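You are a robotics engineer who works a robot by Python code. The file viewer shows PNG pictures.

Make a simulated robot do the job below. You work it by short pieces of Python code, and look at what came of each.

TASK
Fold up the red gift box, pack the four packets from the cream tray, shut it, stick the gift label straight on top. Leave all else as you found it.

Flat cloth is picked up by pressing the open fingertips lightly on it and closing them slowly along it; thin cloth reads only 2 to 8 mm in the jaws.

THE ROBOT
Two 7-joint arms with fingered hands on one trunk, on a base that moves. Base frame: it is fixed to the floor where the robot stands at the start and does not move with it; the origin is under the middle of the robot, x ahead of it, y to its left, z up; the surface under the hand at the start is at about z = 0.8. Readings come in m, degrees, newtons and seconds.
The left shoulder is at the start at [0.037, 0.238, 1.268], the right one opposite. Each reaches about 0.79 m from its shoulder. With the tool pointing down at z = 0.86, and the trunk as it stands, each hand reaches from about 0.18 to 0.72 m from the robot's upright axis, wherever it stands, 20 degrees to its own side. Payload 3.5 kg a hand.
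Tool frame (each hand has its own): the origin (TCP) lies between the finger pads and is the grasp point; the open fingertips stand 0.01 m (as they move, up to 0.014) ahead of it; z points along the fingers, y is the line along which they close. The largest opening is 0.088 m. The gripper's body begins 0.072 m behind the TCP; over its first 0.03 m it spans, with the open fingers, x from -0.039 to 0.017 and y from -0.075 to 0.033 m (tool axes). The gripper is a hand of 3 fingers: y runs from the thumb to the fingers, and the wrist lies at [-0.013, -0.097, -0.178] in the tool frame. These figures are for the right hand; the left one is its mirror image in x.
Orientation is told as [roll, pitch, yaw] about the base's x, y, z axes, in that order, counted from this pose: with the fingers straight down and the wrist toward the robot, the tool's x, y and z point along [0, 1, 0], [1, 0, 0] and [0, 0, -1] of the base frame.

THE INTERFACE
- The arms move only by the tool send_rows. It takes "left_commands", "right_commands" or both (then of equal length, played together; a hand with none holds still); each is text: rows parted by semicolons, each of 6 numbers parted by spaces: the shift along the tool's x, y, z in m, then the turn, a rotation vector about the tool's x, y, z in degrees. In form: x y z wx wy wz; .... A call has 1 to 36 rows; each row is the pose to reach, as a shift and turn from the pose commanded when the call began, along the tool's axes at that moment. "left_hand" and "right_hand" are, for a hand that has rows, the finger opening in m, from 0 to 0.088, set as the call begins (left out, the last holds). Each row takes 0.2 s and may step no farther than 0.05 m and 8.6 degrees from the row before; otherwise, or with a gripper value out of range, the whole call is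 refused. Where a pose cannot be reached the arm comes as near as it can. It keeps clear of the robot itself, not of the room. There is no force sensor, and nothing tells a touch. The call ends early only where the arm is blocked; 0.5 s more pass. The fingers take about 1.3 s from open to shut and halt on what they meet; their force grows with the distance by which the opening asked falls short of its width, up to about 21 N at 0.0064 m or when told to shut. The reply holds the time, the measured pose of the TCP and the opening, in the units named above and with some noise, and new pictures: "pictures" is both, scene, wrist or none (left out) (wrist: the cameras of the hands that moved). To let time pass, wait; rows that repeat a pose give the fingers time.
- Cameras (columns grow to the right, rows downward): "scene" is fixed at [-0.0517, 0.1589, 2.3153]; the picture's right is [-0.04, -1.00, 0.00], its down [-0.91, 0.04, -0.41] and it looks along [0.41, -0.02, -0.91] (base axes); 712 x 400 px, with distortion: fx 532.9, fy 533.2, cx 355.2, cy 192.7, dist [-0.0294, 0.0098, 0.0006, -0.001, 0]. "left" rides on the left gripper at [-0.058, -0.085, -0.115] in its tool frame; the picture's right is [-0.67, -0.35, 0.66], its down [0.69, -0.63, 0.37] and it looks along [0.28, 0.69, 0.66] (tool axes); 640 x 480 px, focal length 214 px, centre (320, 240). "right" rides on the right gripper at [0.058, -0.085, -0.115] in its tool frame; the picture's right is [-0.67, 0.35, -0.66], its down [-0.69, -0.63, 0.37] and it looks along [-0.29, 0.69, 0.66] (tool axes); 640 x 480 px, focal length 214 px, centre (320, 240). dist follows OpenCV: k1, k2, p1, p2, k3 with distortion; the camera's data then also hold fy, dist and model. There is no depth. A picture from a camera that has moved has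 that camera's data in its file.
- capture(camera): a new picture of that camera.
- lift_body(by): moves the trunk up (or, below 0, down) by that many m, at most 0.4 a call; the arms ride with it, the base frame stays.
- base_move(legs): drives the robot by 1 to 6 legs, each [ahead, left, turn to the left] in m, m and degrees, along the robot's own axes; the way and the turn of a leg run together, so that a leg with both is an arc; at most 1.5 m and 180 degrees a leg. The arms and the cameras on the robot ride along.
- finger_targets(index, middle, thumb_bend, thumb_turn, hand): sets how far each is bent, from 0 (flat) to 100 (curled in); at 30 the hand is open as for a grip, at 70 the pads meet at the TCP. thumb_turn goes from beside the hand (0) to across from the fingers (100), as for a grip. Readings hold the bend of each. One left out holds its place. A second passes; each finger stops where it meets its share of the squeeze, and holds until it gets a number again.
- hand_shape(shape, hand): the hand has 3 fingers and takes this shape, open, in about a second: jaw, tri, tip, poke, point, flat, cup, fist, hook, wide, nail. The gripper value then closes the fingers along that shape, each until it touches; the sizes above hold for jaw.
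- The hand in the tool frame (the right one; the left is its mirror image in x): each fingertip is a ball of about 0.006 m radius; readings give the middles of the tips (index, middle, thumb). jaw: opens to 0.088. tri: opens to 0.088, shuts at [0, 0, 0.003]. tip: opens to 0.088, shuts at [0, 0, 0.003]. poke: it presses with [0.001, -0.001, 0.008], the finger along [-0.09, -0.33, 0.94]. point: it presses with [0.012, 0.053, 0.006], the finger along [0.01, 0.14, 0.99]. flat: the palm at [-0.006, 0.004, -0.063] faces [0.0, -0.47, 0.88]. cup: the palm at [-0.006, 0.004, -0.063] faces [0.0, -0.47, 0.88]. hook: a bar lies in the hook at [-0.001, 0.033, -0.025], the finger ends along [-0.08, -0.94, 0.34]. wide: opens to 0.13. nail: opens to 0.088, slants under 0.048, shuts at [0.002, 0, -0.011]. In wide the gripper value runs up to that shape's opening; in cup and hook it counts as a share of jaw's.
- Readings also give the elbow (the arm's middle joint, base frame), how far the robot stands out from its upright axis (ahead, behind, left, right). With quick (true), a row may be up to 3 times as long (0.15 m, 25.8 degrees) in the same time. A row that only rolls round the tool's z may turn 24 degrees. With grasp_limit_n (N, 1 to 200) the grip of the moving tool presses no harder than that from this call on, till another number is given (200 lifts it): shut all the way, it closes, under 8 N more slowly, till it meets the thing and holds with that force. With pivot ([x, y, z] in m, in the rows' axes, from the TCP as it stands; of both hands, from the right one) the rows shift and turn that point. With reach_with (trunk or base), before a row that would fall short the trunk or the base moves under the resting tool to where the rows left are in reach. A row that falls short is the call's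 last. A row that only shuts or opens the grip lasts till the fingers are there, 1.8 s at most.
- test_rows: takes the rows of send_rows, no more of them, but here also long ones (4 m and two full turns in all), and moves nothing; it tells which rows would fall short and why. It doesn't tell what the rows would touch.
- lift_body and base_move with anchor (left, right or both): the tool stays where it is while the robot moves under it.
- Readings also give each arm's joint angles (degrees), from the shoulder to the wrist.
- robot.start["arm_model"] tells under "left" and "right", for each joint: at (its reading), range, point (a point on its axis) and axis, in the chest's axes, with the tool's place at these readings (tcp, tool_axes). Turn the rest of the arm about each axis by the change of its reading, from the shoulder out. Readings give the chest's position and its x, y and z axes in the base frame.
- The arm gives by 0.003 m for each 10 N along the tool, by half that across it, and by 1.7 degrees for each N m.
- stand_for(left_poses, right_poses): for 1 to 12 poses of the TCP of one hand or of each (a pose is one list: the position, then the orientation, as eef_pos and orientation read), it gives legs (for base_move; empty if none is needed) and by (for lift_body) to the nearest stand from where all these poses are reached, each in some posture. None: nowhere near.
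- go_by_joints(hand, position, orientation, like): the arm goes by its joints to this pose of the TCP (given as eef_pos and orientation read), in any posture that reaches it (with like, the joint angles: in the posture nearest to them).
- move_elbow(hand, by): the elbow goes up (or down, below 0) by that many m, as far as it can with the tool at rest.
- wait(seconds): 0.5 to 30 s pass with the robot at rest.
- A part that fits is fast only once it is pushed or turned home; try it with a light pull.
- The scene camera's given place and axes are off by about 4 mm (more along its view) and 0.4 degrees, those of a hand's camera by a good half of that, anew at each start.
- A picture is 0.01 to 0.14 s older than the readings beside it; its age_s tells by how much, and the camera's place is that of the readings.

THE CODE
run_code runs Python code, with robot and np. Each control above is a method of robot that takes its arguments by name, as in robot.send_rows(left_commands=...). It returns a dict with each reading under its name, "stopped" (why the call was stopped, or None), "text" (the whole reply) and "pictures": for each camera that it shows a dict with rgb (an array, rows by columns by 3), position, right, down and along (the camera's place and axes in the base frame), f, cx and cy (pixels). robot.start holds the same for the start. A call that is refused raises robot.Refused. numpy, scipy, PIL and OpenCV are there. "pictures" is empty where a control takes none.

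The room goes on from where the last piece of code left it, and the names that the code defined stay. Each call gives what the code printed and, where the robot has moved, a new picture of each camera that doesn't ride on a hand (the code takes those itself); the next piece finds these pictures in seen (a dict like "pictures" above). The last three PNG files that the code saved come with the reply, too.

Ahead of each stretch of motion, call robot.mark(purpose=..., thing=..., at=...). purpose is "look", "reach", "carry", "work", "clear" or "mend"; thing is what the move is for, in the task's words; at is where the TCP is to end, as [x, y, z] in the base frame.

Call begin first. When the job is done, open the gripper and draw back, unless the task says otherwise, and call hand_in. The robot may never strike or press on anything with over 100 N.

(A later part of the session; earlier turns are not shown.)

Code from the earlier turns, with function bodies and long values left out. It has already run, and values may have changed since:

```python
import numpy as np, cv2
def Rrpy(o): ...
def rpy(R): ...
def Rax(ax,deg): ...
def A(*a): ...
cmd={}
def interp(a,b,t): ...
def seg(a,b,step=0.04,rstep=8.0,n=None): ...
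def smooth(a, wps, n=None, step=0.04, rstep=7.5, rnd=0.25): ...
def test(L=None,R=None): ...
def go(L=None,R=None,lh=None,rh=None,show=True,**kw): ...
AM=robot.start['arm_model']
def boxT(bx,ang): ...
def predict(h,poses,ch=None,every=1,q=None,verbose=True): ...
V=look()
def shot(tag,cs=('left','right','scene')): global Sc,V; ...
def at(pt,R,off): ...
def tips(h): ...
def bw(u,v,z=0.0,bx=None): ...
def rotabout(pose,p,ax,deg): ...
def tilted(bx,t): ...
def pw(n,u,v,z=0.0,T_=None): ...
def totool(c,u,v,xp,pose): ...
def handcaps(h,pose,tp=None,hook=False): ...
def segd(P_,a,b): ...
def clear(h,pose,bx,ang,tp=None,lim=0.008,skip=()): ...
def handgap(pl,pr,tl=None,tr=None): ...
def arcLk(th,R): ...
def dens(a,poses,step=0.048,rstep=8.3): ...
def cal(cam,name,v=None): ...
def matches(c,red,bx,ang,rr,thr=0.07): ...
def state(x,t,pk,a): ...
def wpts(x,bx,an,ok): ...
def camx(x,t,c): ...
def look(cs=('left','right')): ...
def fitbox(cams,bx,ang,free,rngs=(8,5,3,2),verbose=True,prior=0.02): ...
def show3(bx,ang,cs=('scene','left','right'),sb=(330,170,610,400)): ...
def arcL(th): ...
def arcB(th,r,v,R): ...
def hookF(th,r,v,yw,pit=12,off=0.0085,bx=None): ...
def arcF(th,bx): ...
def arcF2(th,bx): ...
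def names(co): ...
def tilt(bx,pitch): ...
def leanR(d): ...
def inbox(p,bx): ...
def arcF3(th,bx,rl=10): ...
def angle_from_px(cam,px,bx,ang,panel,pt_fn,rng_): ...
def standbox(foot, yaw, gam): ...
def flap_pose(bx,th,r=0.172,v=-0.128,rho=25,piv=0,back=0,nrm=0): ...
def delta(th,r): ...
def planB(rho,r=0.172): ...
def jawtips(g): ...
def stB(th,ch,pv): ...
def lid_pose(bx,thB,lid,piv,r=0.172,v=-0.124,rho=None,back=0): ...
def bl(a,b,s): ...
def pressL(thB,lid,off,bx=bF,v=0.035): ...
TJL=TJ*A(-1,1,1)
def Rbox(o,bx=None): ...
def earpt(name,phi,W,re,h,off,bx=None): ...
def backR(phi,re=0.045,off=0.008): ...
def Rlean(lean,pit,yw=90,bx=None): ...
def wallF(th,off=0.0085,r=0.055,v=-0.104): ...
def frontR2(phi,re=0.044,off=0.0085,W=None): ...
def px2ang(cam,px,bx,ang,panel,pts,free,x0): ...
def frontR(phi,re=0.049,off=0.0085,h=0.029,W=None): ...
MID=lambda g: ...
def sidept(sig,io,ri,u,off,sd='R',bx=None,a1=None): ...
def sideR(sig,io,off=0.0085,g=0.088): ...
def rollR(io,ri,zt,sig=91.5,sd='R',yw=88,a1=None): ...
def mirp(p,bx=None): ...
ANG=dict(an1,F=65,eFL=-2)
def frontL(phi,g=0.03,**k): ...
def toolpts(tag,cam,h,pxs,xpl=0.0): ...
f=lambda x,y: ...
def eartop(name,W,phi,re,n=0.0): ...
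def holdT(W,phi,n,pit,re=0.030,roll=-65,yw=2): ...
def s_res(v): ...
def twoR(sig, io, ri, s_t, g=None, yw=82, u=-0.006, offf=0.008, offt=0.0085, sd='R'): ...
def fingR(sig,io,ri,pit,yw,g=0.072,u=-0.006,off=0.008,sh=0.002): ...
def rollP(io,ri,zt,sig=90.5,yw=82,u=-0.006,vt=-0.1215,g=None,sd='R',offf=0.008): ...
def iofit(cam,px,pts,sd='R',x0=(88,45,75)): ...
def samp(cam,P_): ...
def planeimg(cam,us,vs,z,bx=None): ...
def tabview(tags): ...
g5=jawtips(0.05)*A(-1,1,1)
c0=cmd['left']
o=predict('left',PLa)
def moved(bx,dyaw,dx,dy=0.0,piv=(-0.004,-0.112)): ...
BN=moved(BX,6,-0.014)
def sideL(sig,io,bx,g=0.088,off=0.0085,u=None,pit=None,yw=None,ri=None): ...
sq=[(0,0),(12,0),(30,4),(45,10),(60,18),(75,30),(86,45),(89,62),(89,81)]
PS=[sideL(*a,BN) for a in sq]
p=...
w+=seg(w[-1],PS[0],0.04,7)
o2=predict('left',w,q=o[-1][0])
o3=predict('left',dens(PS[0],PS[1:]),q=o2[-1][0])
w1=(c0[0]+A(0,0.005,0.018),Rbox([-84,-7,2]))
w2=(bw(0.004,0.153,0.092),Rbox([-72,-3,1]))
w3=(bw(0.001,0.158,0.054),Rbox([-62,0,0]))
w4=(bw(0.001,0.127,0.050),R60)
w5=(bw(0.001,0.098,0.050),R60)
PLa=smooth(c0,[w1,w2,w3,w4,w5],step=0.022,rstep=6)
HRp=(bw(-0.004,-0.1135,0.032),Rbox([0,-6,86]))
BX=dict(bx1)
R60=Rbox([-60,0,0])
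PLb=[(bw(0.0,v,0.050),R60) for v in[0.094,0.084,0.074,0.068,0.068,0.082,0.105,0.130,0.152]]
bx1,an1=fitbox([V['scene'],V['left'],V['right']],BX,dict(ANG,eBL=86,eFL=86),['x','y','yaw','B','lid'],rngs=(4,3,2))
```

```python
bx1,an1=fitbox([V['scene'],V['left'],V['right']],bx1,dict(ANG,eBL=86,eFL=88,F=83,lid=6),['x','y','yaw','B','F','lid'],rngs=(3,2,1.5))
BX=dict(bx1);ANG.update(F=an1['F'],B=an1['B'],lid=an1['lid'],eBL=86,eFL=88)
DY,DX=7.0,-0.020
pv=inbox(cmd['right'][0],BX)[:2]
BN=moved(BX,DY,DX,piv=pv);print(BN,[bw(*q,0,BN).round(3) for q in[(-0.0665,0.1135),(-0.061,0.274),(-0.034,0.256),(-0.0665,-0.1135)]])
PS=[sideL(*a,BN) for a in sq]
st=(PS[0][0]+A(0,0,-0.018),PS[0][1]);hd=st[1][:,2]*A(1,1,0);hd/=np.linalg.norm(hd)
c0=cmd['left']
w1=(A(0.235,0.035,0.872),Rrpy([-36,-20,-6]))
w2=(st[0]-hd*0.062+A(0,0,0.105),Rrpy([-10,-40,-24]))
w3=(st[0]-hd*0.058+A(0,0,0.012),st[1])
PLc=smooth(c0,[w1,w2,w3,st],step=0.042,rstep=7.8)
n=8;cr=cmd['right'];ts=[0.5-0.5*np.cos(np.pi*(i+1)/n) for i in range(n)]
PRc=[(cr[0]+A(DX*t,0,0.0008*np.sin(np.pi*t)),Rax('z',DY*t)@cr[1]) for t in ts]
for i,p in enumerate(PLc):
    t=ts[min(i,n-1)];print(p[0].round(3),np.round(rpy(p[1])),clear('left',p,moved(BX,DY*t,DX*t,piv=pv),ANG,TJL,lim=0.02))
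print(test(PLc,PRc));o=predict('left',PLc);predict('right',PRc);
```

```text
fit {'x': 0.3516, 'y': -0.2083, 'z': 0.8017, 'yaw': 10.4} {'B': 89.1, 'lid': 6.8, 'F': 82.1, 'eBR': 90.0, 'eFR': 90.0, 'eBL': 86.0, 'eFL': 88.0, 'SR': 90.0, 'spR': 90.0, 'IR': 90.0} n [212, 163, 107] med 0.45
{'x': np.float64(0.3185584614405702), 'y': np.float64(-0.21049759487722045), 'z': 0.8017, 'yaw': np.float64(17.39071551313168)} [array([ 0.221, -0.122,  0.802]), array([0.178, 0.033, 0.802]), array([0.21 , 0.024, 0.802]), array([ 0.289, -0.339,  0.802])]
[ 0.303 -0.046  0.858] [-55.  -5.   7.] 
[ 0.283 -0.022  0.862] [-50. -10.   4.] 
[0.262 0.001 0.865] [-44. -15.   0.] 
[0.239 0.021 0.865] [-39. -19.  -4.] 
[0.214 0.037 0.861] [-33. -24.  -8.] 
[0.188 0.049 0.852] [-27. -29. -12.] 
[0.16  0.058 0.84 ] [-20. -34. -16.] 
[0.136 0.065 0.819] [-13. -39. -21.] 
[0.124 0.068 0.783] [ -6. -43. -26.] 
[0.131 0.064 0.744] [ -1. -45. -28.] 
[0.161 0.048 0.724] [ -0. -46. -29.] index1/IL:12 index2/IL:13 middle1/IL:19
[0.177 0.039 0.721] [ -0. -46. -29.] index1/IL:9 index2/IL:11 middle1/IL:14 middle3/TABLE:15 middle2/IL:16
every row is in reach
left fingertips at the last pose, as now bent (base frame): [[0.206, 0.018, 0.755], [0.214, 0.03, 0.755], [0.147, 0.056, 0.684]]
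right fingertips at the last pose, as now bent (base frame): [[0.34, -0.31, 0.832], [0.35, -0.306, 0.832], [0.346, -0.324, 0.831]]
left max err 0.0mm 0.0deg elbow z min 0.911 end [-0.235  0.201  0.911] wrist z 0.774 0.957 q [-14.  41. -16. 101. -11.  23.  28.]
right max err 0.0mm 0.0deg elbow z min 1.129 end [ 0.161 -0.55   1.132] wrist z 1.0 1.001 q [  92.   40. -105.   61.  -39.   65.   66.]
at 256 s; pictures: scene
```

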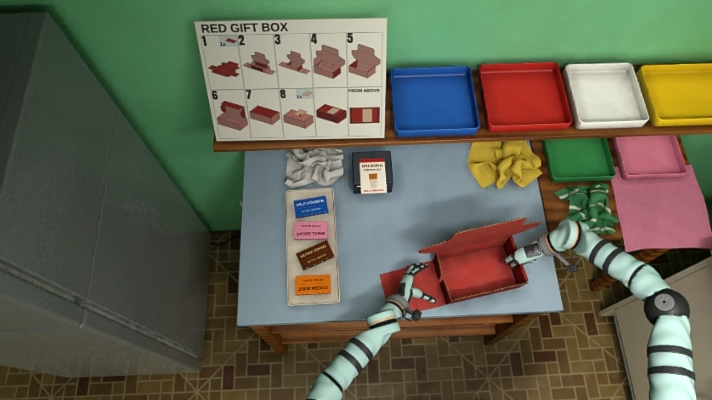

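```python
robot.mark(purpose='reach',thing='red gift box: left side wall',at=[float(v) for v in st[0]])
go(PLc[:10],PRc)
shot('c32')
bx1,an1=fitbox([V['scene'],V['left'],V['right']],BN,ANG,['x','y','yaw','B','F','lid'],rngs=(6,4,3,2))
show3(bx1,an1)
```

```text
t 259.3 stopped None
left [0.1305 0.064  0.7445] [ -1.6 -45.2 -27.8] err mm [-0.9 -0.   0.8] 0.1deg gap 0.0833 [32.0, 30.0, 10.0, 97.0] q [-25.0, 44.1, -10.2, 108.8, -14.6, 25.8, 32.7] elb [-0.2801, 0.2149, 0.9447]
right [ 0.3437 -0.317   0.8335] [  0.3  -6.1 104. ] err mm [ 0.6 -1.  -0.2] 0.3deg gap 0.0055 [70.0, 68.0, 66.0, 100.0] q [91.7, 40.6, -104.8, 61.8, -39.4, 64.5, 65.9] elb [0.1587, -0.5529, 1.1318]
  | left joints allow a turn about the tool's z of: [190.0, -80.0] / right joints allow a turn about the tool's z of: [200.0, -40.0]
fit {'x': 0.312, 'y': -0.2131, 'z': 0.8017, 'yaw': 21.0} {'B': 91.1, 'lid': 4.1, 'F': 86.0, 'eBR': 90.0, 'eFR': 90.0, 'eBL': 86.0, 'eFL': 88.0, 'SR': 90.0, 'spR': 90.0, 'IR': 90.0} n [198, 100, 140] med 0.47
at 259 s; pictures: scene, a.png, l.png, r.png
```

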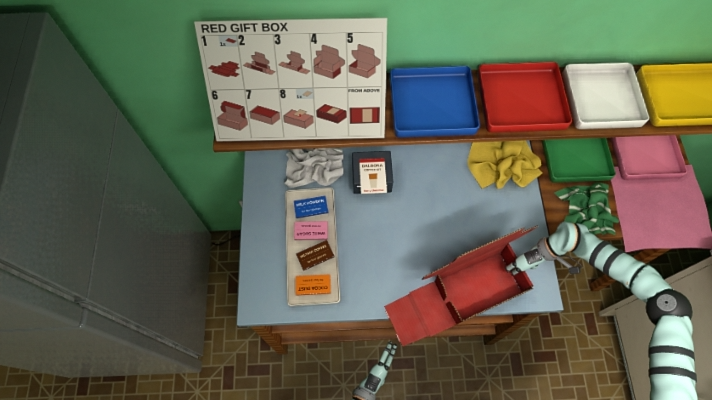

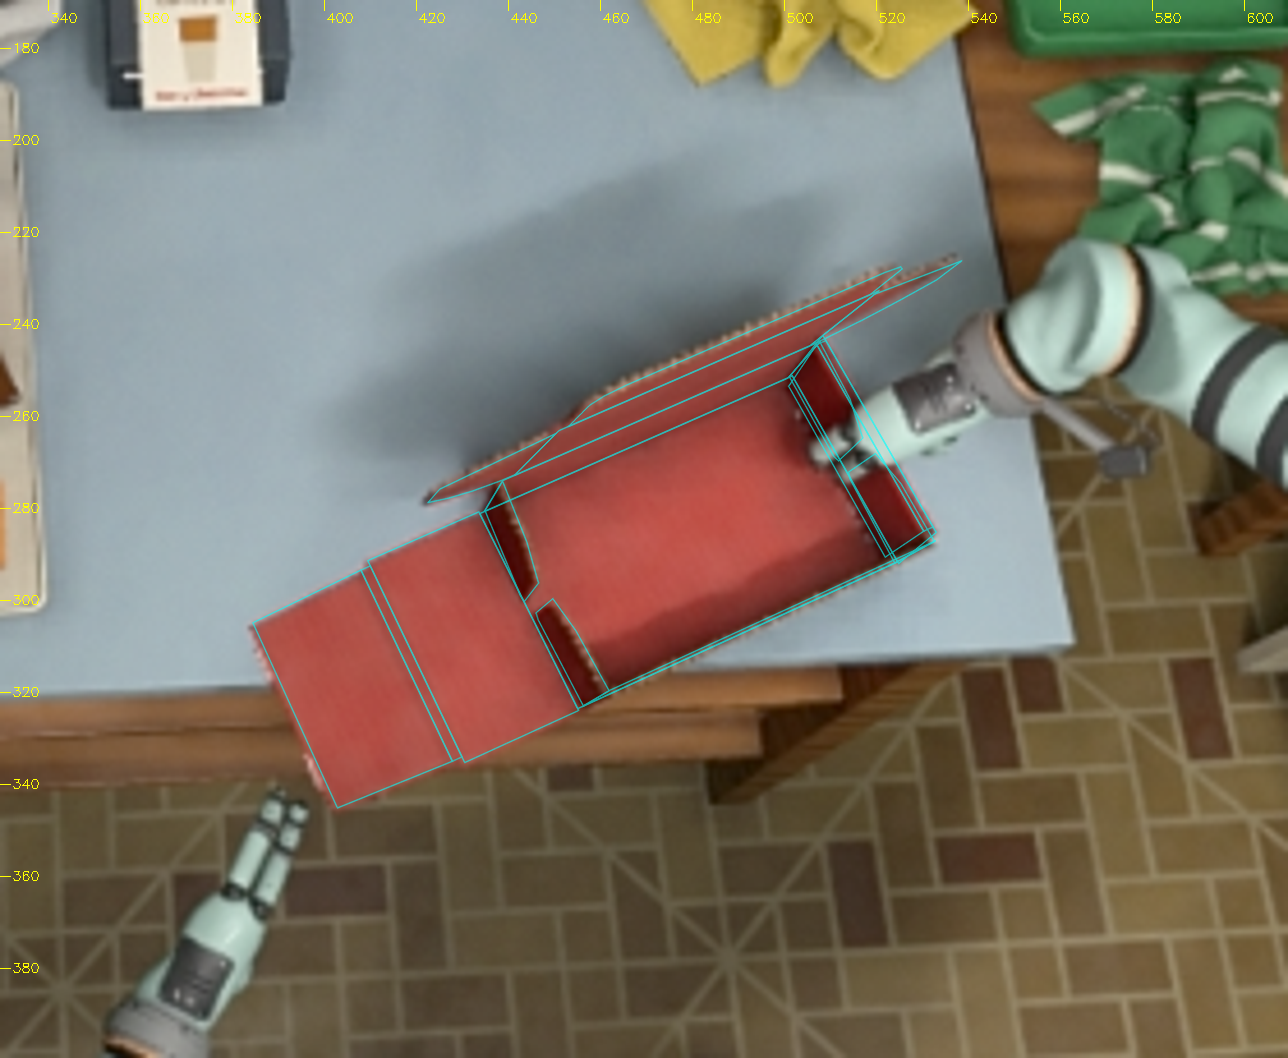

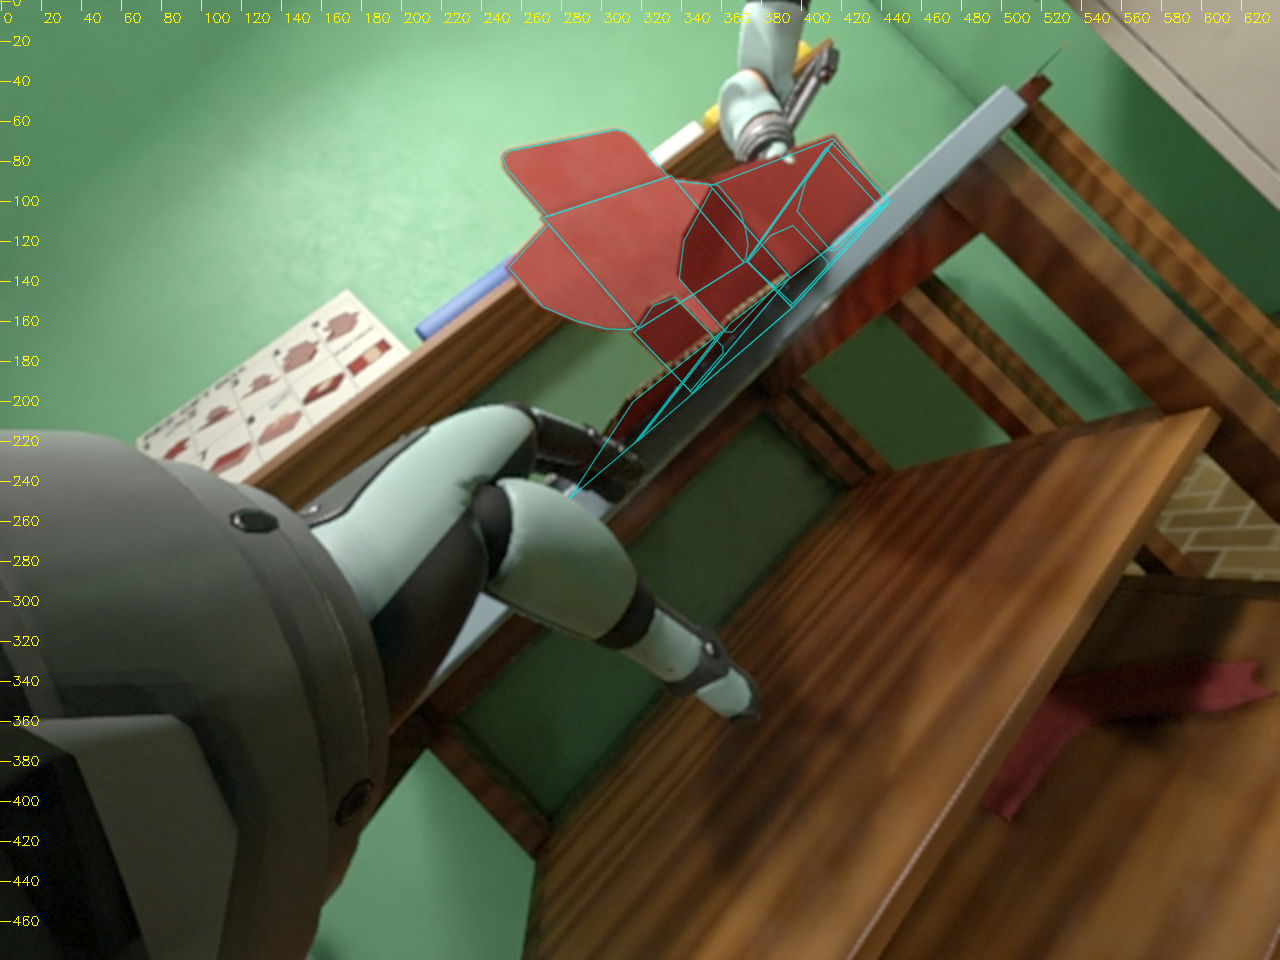

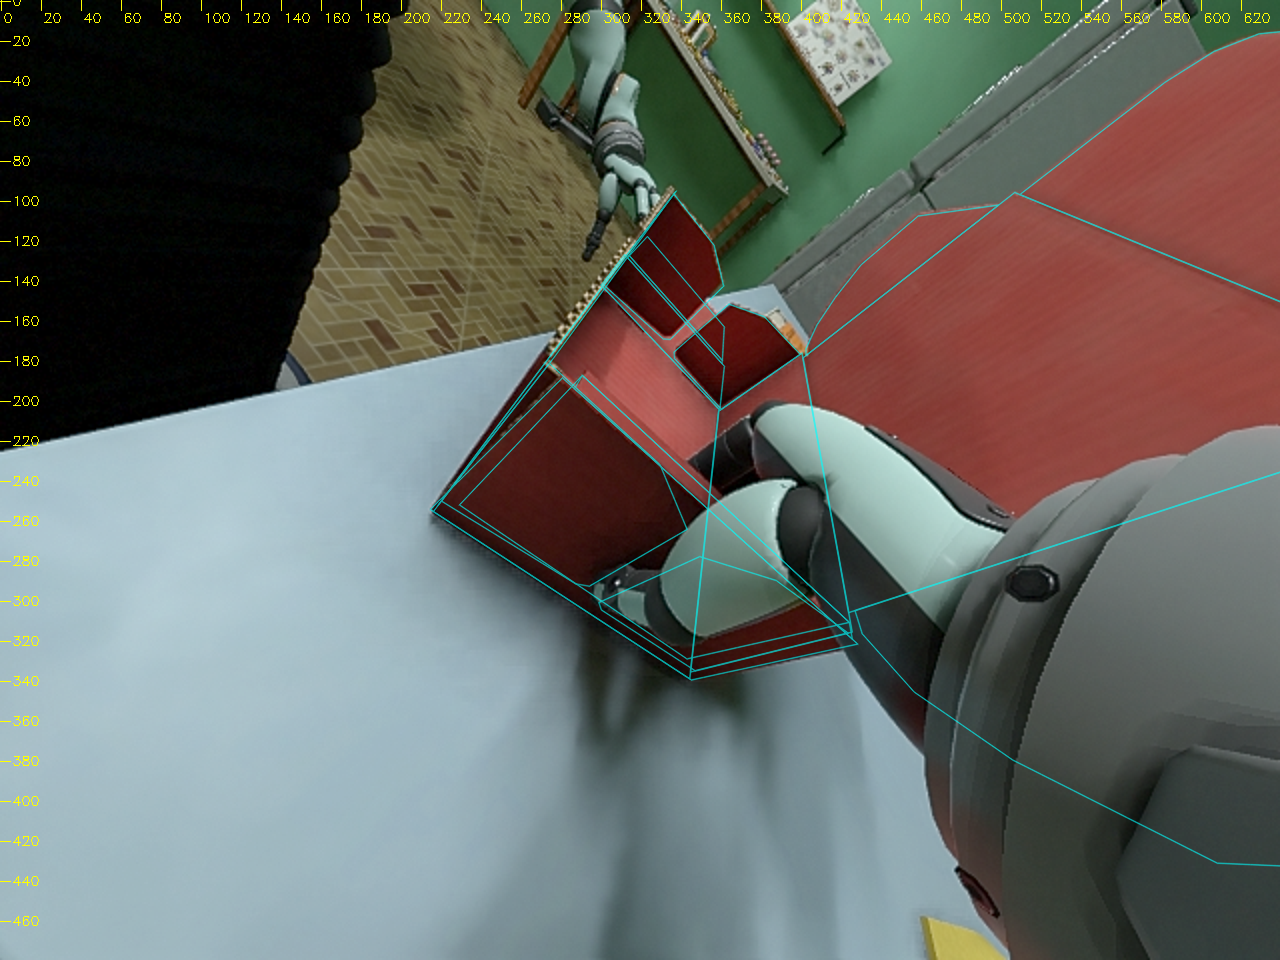

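```python
BX=dict(bx1);ANG.update(B=89,F=83,lid=6)
g6=jawtips(0.06)
cr=cmd['right']
RH=Rbox([0,0,76])
w1=(bw(-0.008,-0.112,0.085),Rbox([0,-5,81]))
w2=(bw(-0.012,-0.095,0.118),Rbox([0,-3,79]))
w3=(bw(-0.010,-0.034,0.105),Rbox([0,0,77]))
w4=(bw(-0.004,-0.030,0.040),RH)
w5=(bw(-0.004,-0.030,0.0055),RH)
PRd=smooth(cr,[w1,w2,w3,w4,w5],step=0.032)
for p in PRd: print(inbox(p[0],BX).round(3),clear('right',p,BX,ANG,g6,lim=0.012))
PS=[sideL(*a,BX) for a in sq]
st=(PS[0][0]+A(0,0,-0.018),PS[0][1])
PLd=smooth(cmd['left'],[(st[0]+A(-0.02,0.012,0),st[1]),st],step=0.016)
print([clear('left',p,BX,ANG,TJL,lim=0.012) for p in PLd])
PLd=[cmd['left']]*4+PLd
t=test(PLd,PRd);print(t);predict('right',PRd)
assert 'every row is in reach' in t
robot.mark(purpose='reach',thing='red gift box: base and left side wall',at=[float(v) for v in st[0]])
go(PLd,PRd,rh=0.06)
shot('c33')
bx1,an1=fitbox([V['scene'],V['left'],V['right']],BX,ANG,['x','y','yaw','B','F','lid'],rngs=(8,5,3,2))
show3(bx1,an1)
```

```text
[-0.008 -0.109  0.05 ] 
[-0.008 -0.11   0.079] 
[-0.011 -0.1    0.106] 
[-0.011 -0.073  0.113] 
[-0.01  -0.046  0.103] 
[-0.007 -0.032  0.077] 
[-0.005 -0.031  0.048] 
[-0.004 -0.03   0.019] index3/base:7 middle3/base:7 thumb3/base:7 thumb3/TABLE:9 index3/TABLE:10 middle3/TABLE:10
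[-0.004 -0.03   0.005] middle3/base:-6 thumb3/base:-6 index3/base:-5 thumb3/TABLE:-4 index3/TABLE:-3 middle3/TABLE:-3 index2/base:9 middle2/base:9 index2/TABLE:12
['', '', '', 'index1/IL:10 index2/IL:11', 'index1/IL:9 index2/IL:11']
every row is in reach
left fingertips at the last pose, as now bent (base frame): [[0.185, 0.008, 0.755], [0.192, 0.02, 0.755], [0.124, 0.042, 0.684]]
right fingertips at the last pose, as now bent (base frame): [[0.317, -0.237, 0.804], [0.328, -0.233, 0.804], [0.323, -0.251, 0.805]]
right max err 0.0mm 0.0deg elbow z min 1.138 end [ 0.169 -0.507  1.138] wrist z 0.985 1.089 q [  95.   33. -110.   69.  -40.   44.   90.]
t 261.6 stopped None
left [0.1545 0.0276 0.7206] [  0.2 -45.9 -24.9] err mm [-0.3  0.4 -0. ] 0.3deg gap 0.0833 [32.0, 30.0, 10.0, 97.0] q [-20.5, 34.2, -13.2, 106.4, -16.0, 19.7, 28.9] elb [-0.2758, 0.1719, 0.9041]
right [ 0.3183 -0.2426  0.8126] [-0.1 -0.4 97.2] err mm [-0.7 -0.1  5.4] 0.5deg gap 0.0569 [43.0, 44.0, 45.0, 99.0] q [97.0, 33.5, -110.7, 70.9, -38.0, 43.3, 89.6] elb [0.1701, -0.5081, 1.146]
  | left joints allow a turn about the tool's z of: [190.0, -60.0] / right joints allow a turn about the tool's z of: [90.0, -50.0]
fit {'x': 0.3097, 'y': -0.2048, 'z': 0.8017, 'yaw': 13.4} {'B': 91.9, 'lid': 4.2, 'F': 83.2, 'eBR': 90.0, 'eFR': 90.0, 'eBL': 86.0, 'eFL': 88.0, 'SR': 90.0, 'spR': 90.0, 'IR': 90.0} n [112, 78, 71] med 0.51
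at 262 s; pictures: scene, a.png, l.png, r.png
```

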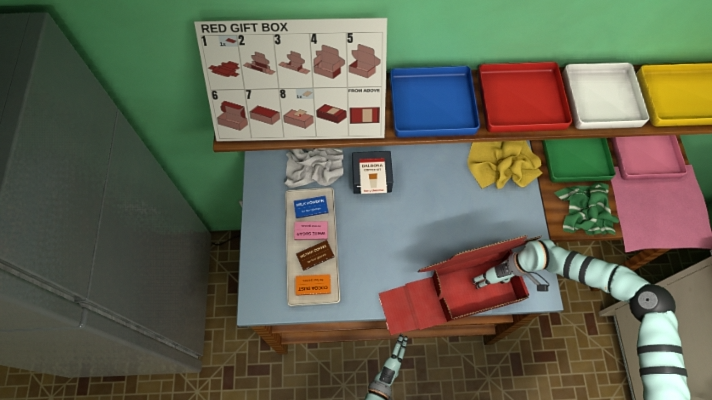

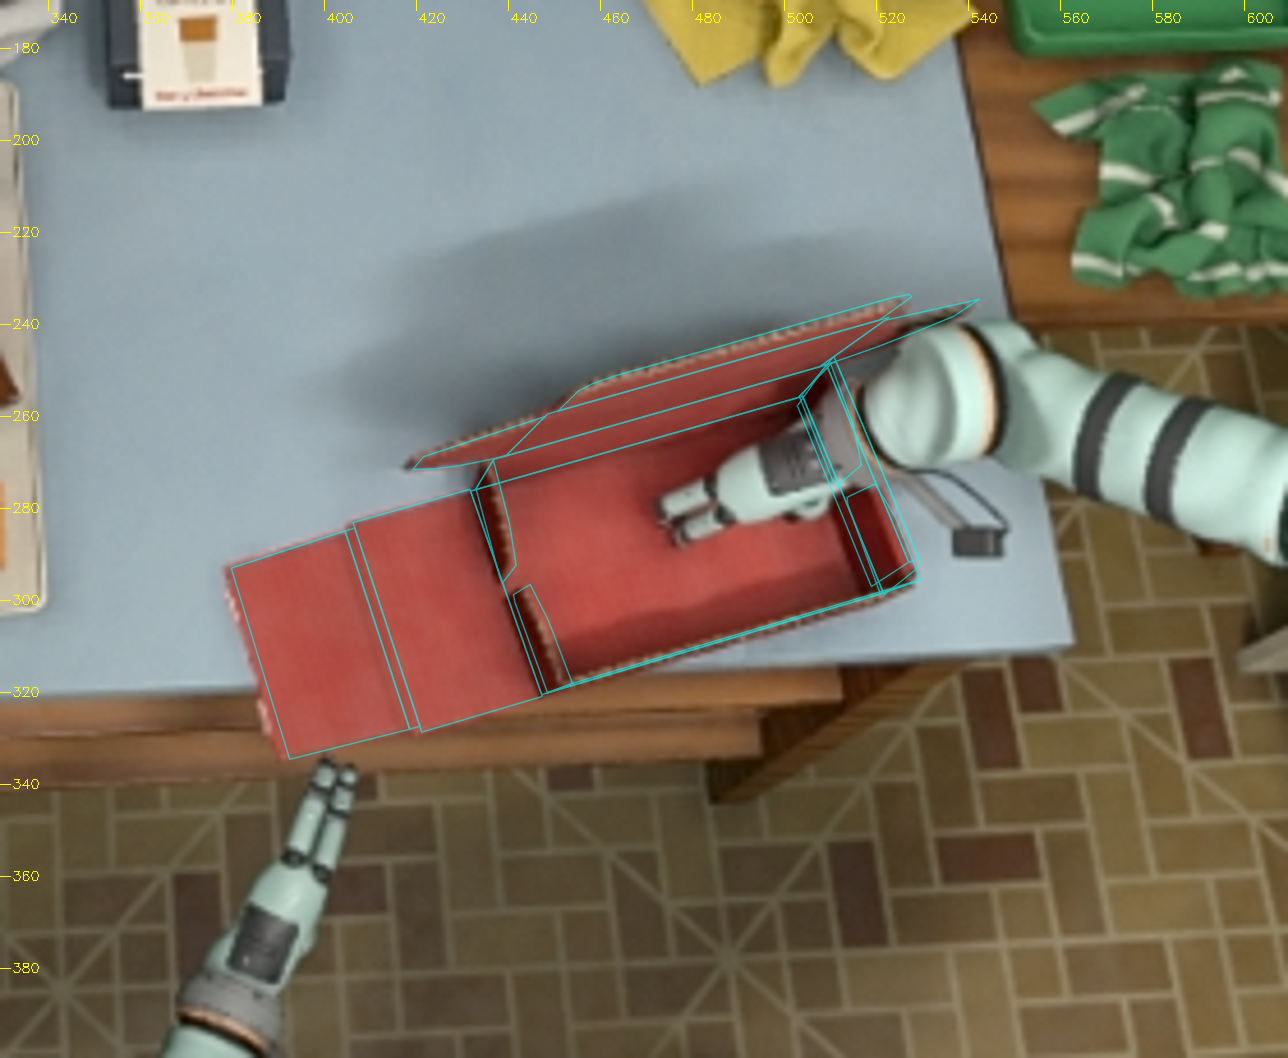

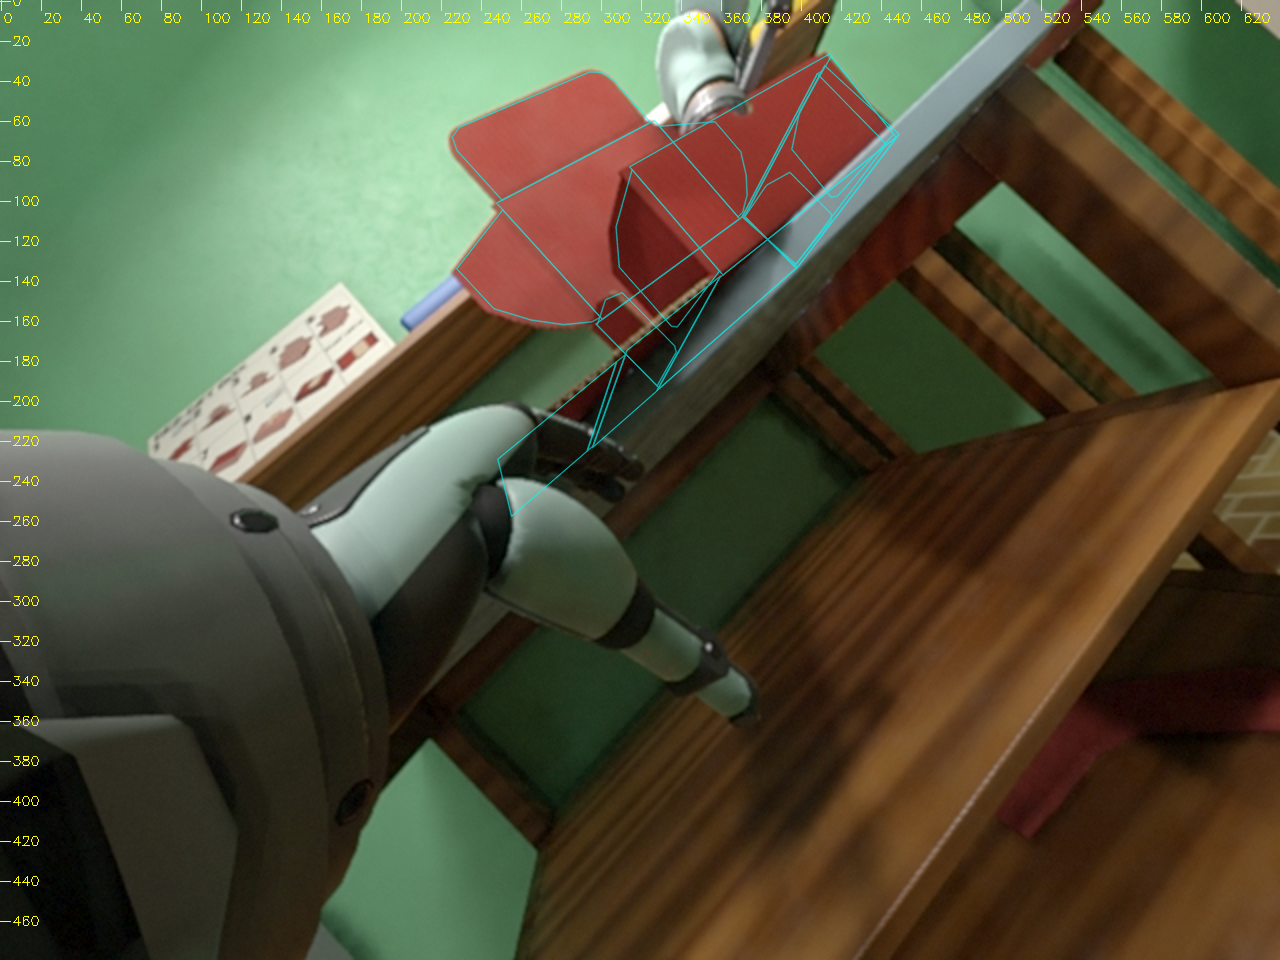

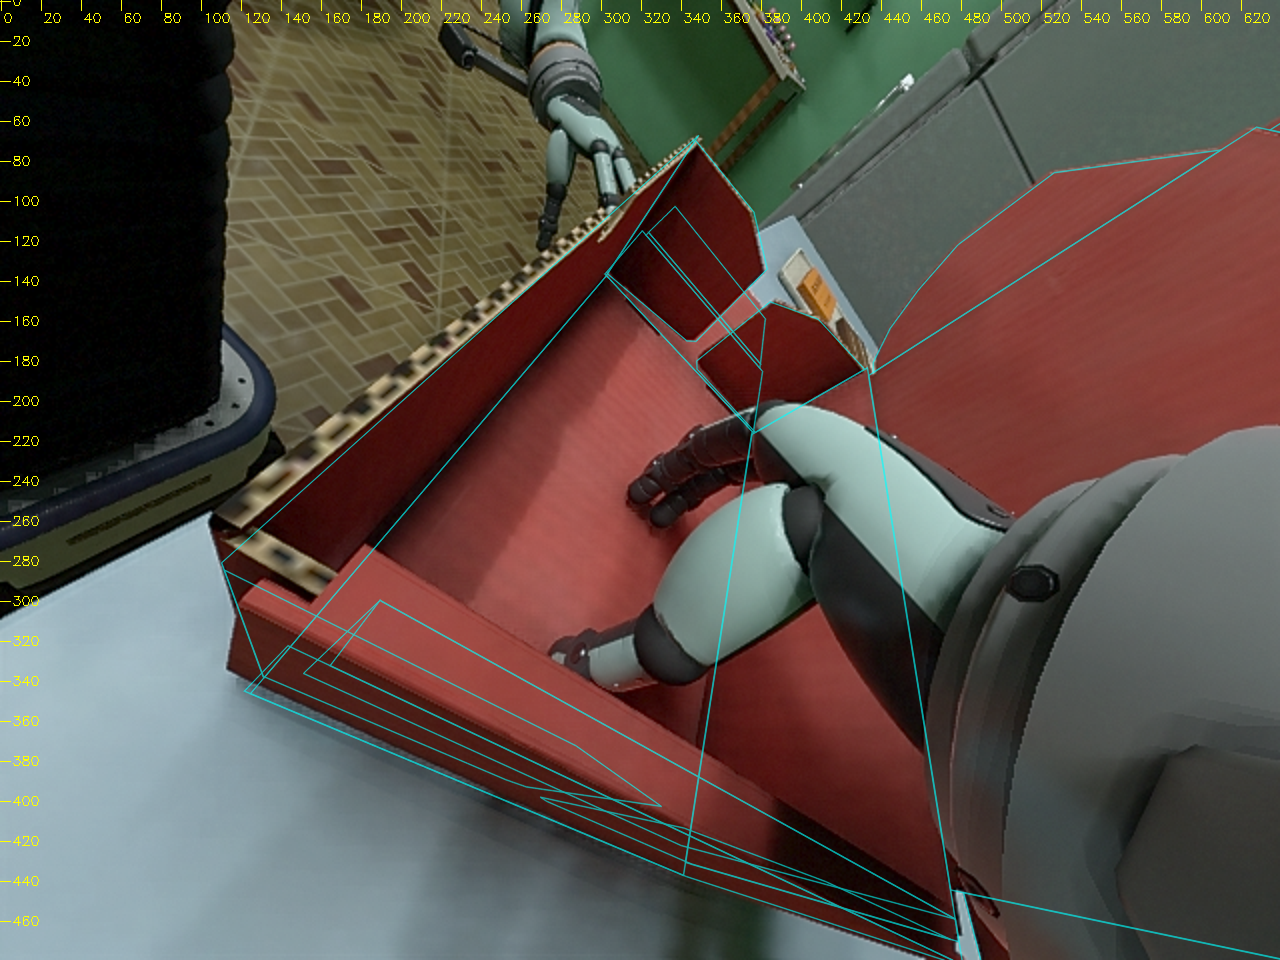

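```python
bx1,an1=fitbox([V['scene'],V['left'],V['right']],dict(bx1,y=-0.2005,x=0.3085),dict(ANG,B=90,lid=5.5),['x','y','yaw','B','F','lid'],rngs=(5,3,2,1.5))
show3(bx1,an1,cs=('scene','right'))
BX=dict(bx1);ANG.update(an1)
T_=boxT(BX,ANG)['dL']
for q in[(0.178,0.153,0.0015),(0.202,0.1705,0.0015),(0.244,0.1705,0.0015)]: print(inbox(T_[0]@A(*q)+T_[1],BX).round(4))
for a in[(45,10),(52,14),(60,18),(68,24),(75,30)]:
    T2=boxT(BX,{'SL':a[0],'spL':a[1]/2,'IL':a[1]/2})['IL'];print(a,[inbox(T2[0]@A(*q)+T2[1],BX).round(4).tolist() for q in[(0.064,0.198,0),(0.061,0.2738,0)]])
print(inbox(cmd['right'][0],BX).round(4),rpy(cmd['right'][1]),clear('right',cmd['right'],BX,ANG,g6,lim=0.04))
```

```text
fit {'x': 0.3067, 'y': -0.2009, 'z': 0.8017, 'yaw': 12.9} {'B': 90.1, 'lid': 6.1, 'F': 85.5, 'eBR': 90.0, 'eFR': 90.0, 'eBL': 86.0, 'eFL': 88.0, 'SR': 90.0, 'spR': 90.0, 'IR': 90.0} n [108, 93, 39] med 0.28
[0.0613 0.153  0.1111]
[0.0587 0.1705 0.135 ]
[0.0541 0.1705 0.1768]
(45, 10) [[0.064, 0.1728, 0.0601], [0.061, 0.2163, 0.1222]]
(52, 14) [[0.064, 0.1649, 0.067], [0.061, 0.1957, 0.1363]]
(60, 18) [[0.064, 0.1548, 0.0736], [0.061, 0.1706, 0.1478]]
(68, 24) [[0.064, 0.1438, 0.0787], [0.061, 0.1412, 0.1545]]
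(75, 30) [[0.064, 0.1337, 0.0818], [0.061, 0.1141, 0.1551]]
[ 0.0027 -0.0433  0.0055] [ 0.      0.     97.0136] wrist/dR:-7 index3/base:-5 middle3/base:-5 thumb3/base:-5 thumb3/TABLE:-4 index3/TABLE:-3 middle3/TABLE:-3 wrist/lid:6 flange/dR:7 flange/lid:8 index2/base:9 middle2/base:9 index2/TABLE:12 middle2/TABLE:12 wrist/tuck:13 flange/IR:16 flange/SR:16 flange/spR:16 thumb1/IR:16 palm/IR:18 palm/spR:18 thumb2/IR:18 thumb1/eFR:20 thumb1/spR:20 thumb3/IR:20 thumb1/eBR:21 palm/SR:22 thumb2/eBR:22 thumb2/eFR:22 flange/eBR:23 thumb1/SR:23 thumb3/eBR:24 thumb3/eFR:24 thumb2/SR:25 cam/SR:27 cam/spR:27 thumb3/SR:27 thumb2/spR:28 cam/F:29 cam/IR:29 palm/eBR:29 cam/eFR:30 flange/eFR:30 flange/tuck:30 index1/base:30 middle1/base:31 palm/eFR:32 thumb2/base:32 index1/TABLE:33 middle1/TABLE:34 thumb2/TABLE:35 palm/lid:36 thumb3/spR:37 middle1/B:38 palm/B:38 flange/B:39 middle1/lid:39 palm/dR:39
at 262 s; pictures: a.png, r.png
```

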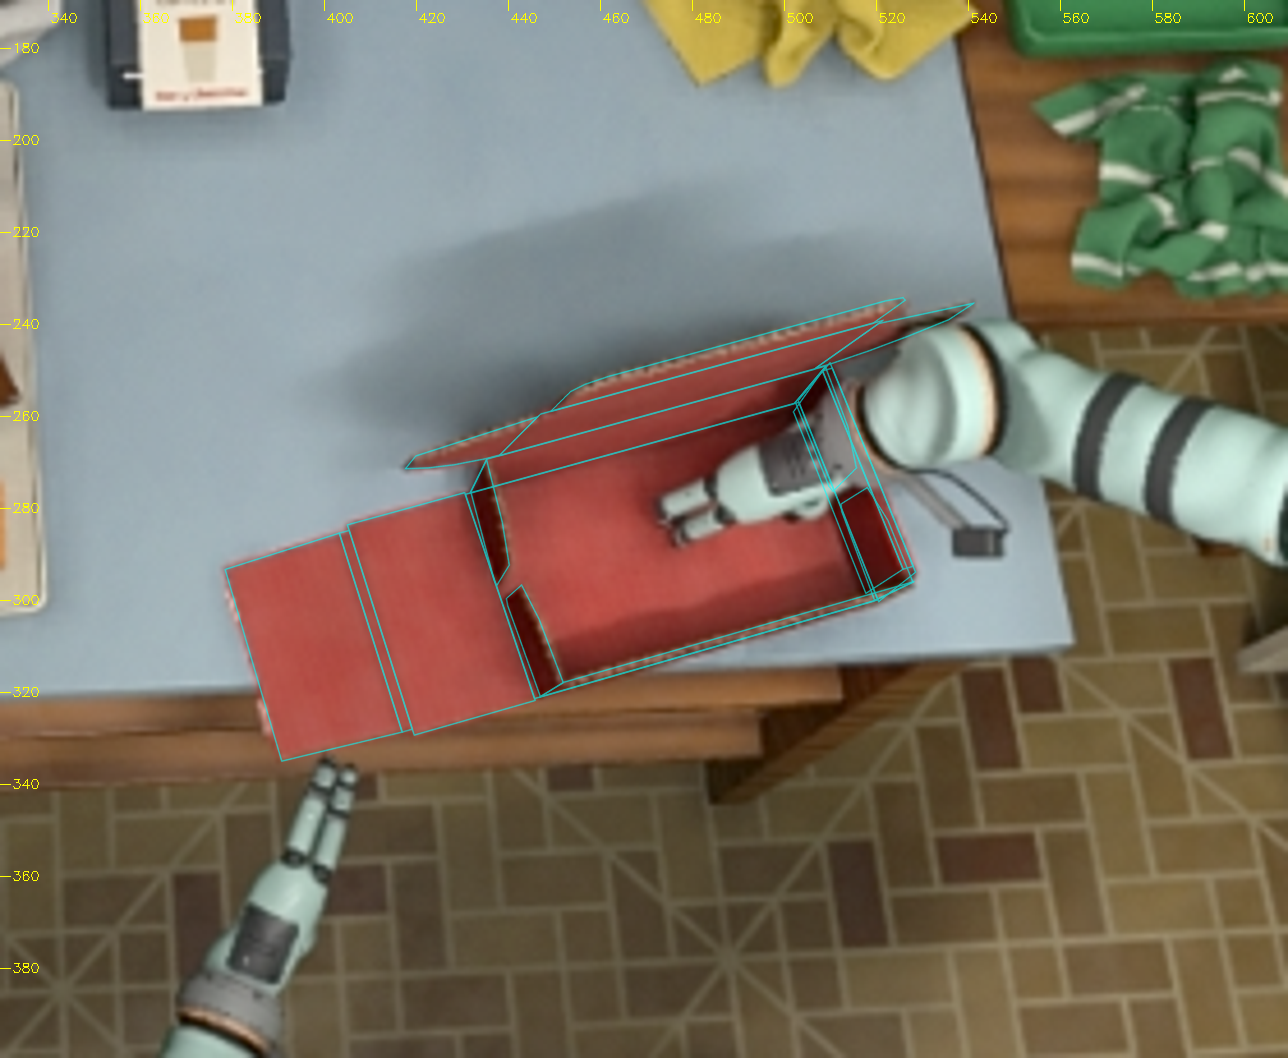

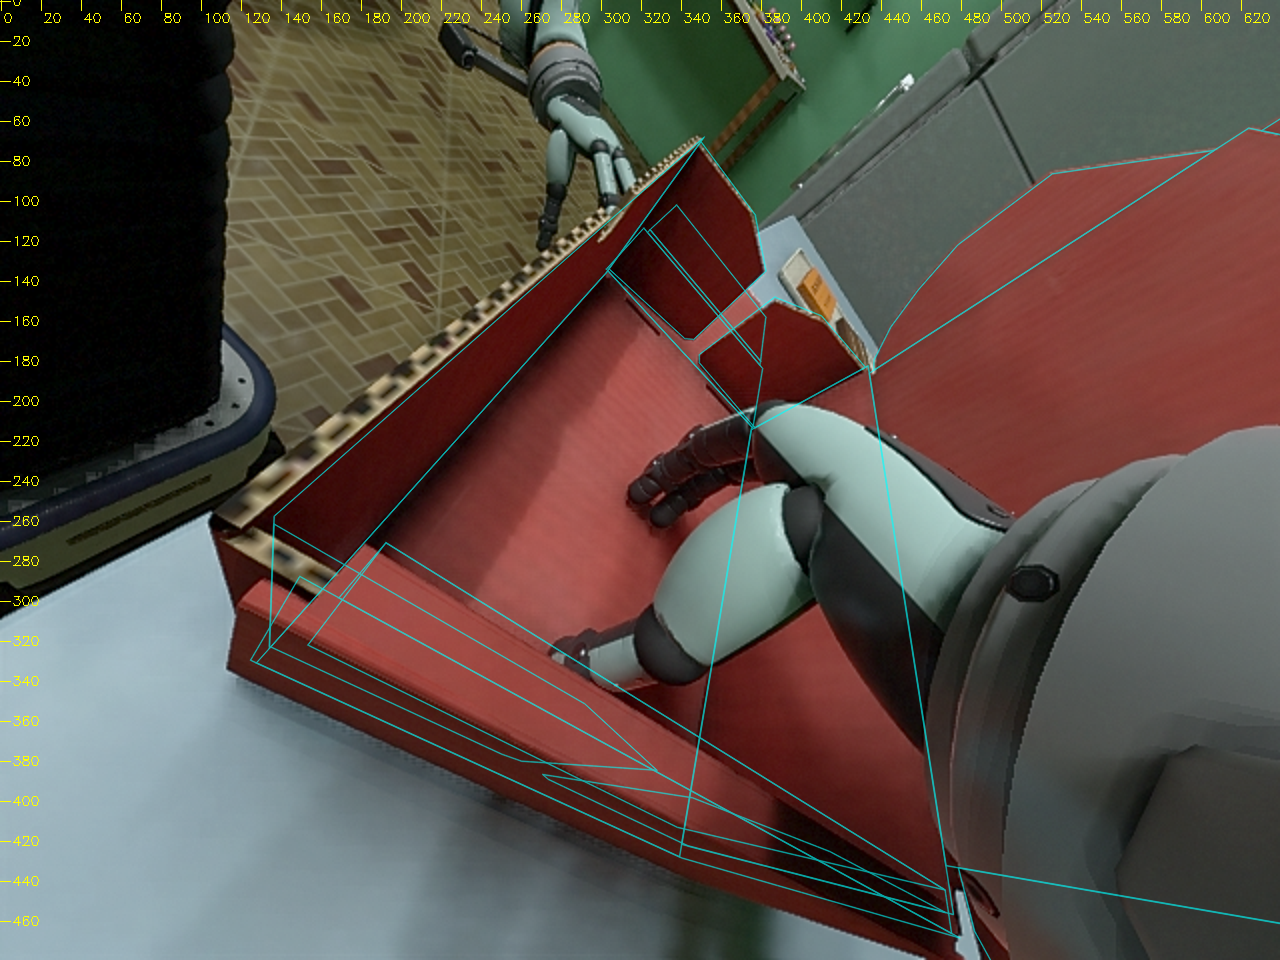

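```python
BX=dict(BX,x=0.3072,y=-0.2018,yaw=13.0);ANG.update(F=81,B=90,lid=6)
ML=MID(0.088)*A(-1,1,1)
RP=Rbox([0,-50,-12]);c0=cmd['left']
w1=(c0[0]+A(-0.018,-0.012,0.05),Rrpy([0,-47,-20]))
w2=at(bw(-0.125,0.115,0.062),Rbox([0,-49,-20]),ML)
w3=at(bw(-0.105,0.062,0.064),RP,ML)
w4=at(bw(-0.0725,0.06,0.064),RP,ML)
PLe=smooth(c0,[w1,w2,w3,w4],step=0.036)
PLe[-2]=interp(PLe[-2],PLe[-1],0.0)
for p in PLe: print(inbox(p[0]+p[1]@ML,BX).round(3),clear('left',p,BX,ANG,TJL,lim=0.015),round(handgap(p,cmd['right'],TJL,g6)[0],3))
t=test(PLe);print(t);predict('left',PLe)
assert 'every row is in reach' in t
robot.mark(purpose='mend',thing='red gift box: front wall',at=[float(v) for v in w4[0]])
go(PLe)
shot('c34')
bx1,an1=fitbox([V['scene'],V['left'],V['right']],BX,dict(ANG,F=90),['x','y','yaw','B','F','lid'],rngs=(5,3,2))
show3(bx1,an1,cs=('scene','right'))
```

```text
[-0.074  0.235 -0.027] middle2/IL:15 0.233
[-0.086  0.222  0.001] middle3/IL:12 0.221
[-0.097  0.198  0.02 ]  0.2
[-0.106  0.17   0.035]  0.18
[-0.114  0.142  0.048]  0.162
[-0.118  0.112  0.059]  0.144
[-0.112  0.081  0.063]  0.121
[-0.088  0.061  0.064] middle3/F:2 index3/F:6 middle2/F:11 index2/F:14 0.089
[-0.072  0.06   0.064] index3/F:-7 middle3/F:-6 middle2/F:-4 index2/F:-2 0.076
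every row is in reach
left fingertips at the last pose, as now bent (base frame): [[0.222, -0.166, 0.865], [0.224, -0.152, 0.865], [0.158, -0.162, 0.79]]
left max err 0.3mm 0.2deg elbow z min 0.874 end [-0.287 -0.08   0.874] wrist z 0.792 0.87 q [-25. -14. -32. 119. -82. -17.  66.]
t 265.1 stopped None
left [ 0.1871 -0.1622  0.8304] [ -0.2 -50.2   1.1] err mm [-2.3  0.   1.7] 0.2deg gap 0.0825 [32.0, 31.0, 10.0, 97.0] q [-3.6, 13.5, -48.7, 120.9, 87.2, 60.7, -124.6] elb [-0.2006, 0.0603, 0.8376]
right [ 0.3186 -0.2422  0.8137] [ 0.  -0.1 97.2] err mm [-0.4  0.3  6.5] 0.2deg gap 0.056 [46.0, 44.0, 44.0, 100.0] q [96.9, 33.2, -111.0, 70.5, -38.1, 43.3, 89.8] elb [0.1695, -0.5077, 1.1462]
  | left joints allow a turn about the tool's z of: [140.0, -30.0]
fit {'x': 0.3078, 'y': -0.2023, 'z': 0.8017, 'yaw': 11.4} {'B': 91.1, 'lid': 5.1, 'F': 90.9, 'eBR': 90.0, 'eFR': 90.0, 'eBL': 86.0, 'eFL': 88.0, 'SR': 90.0, 'spR': 90.0, 'IR': 90.0} n [180, 129, 101] med 0.57
at 265 s; pictures: scene, a.png, r.png
```

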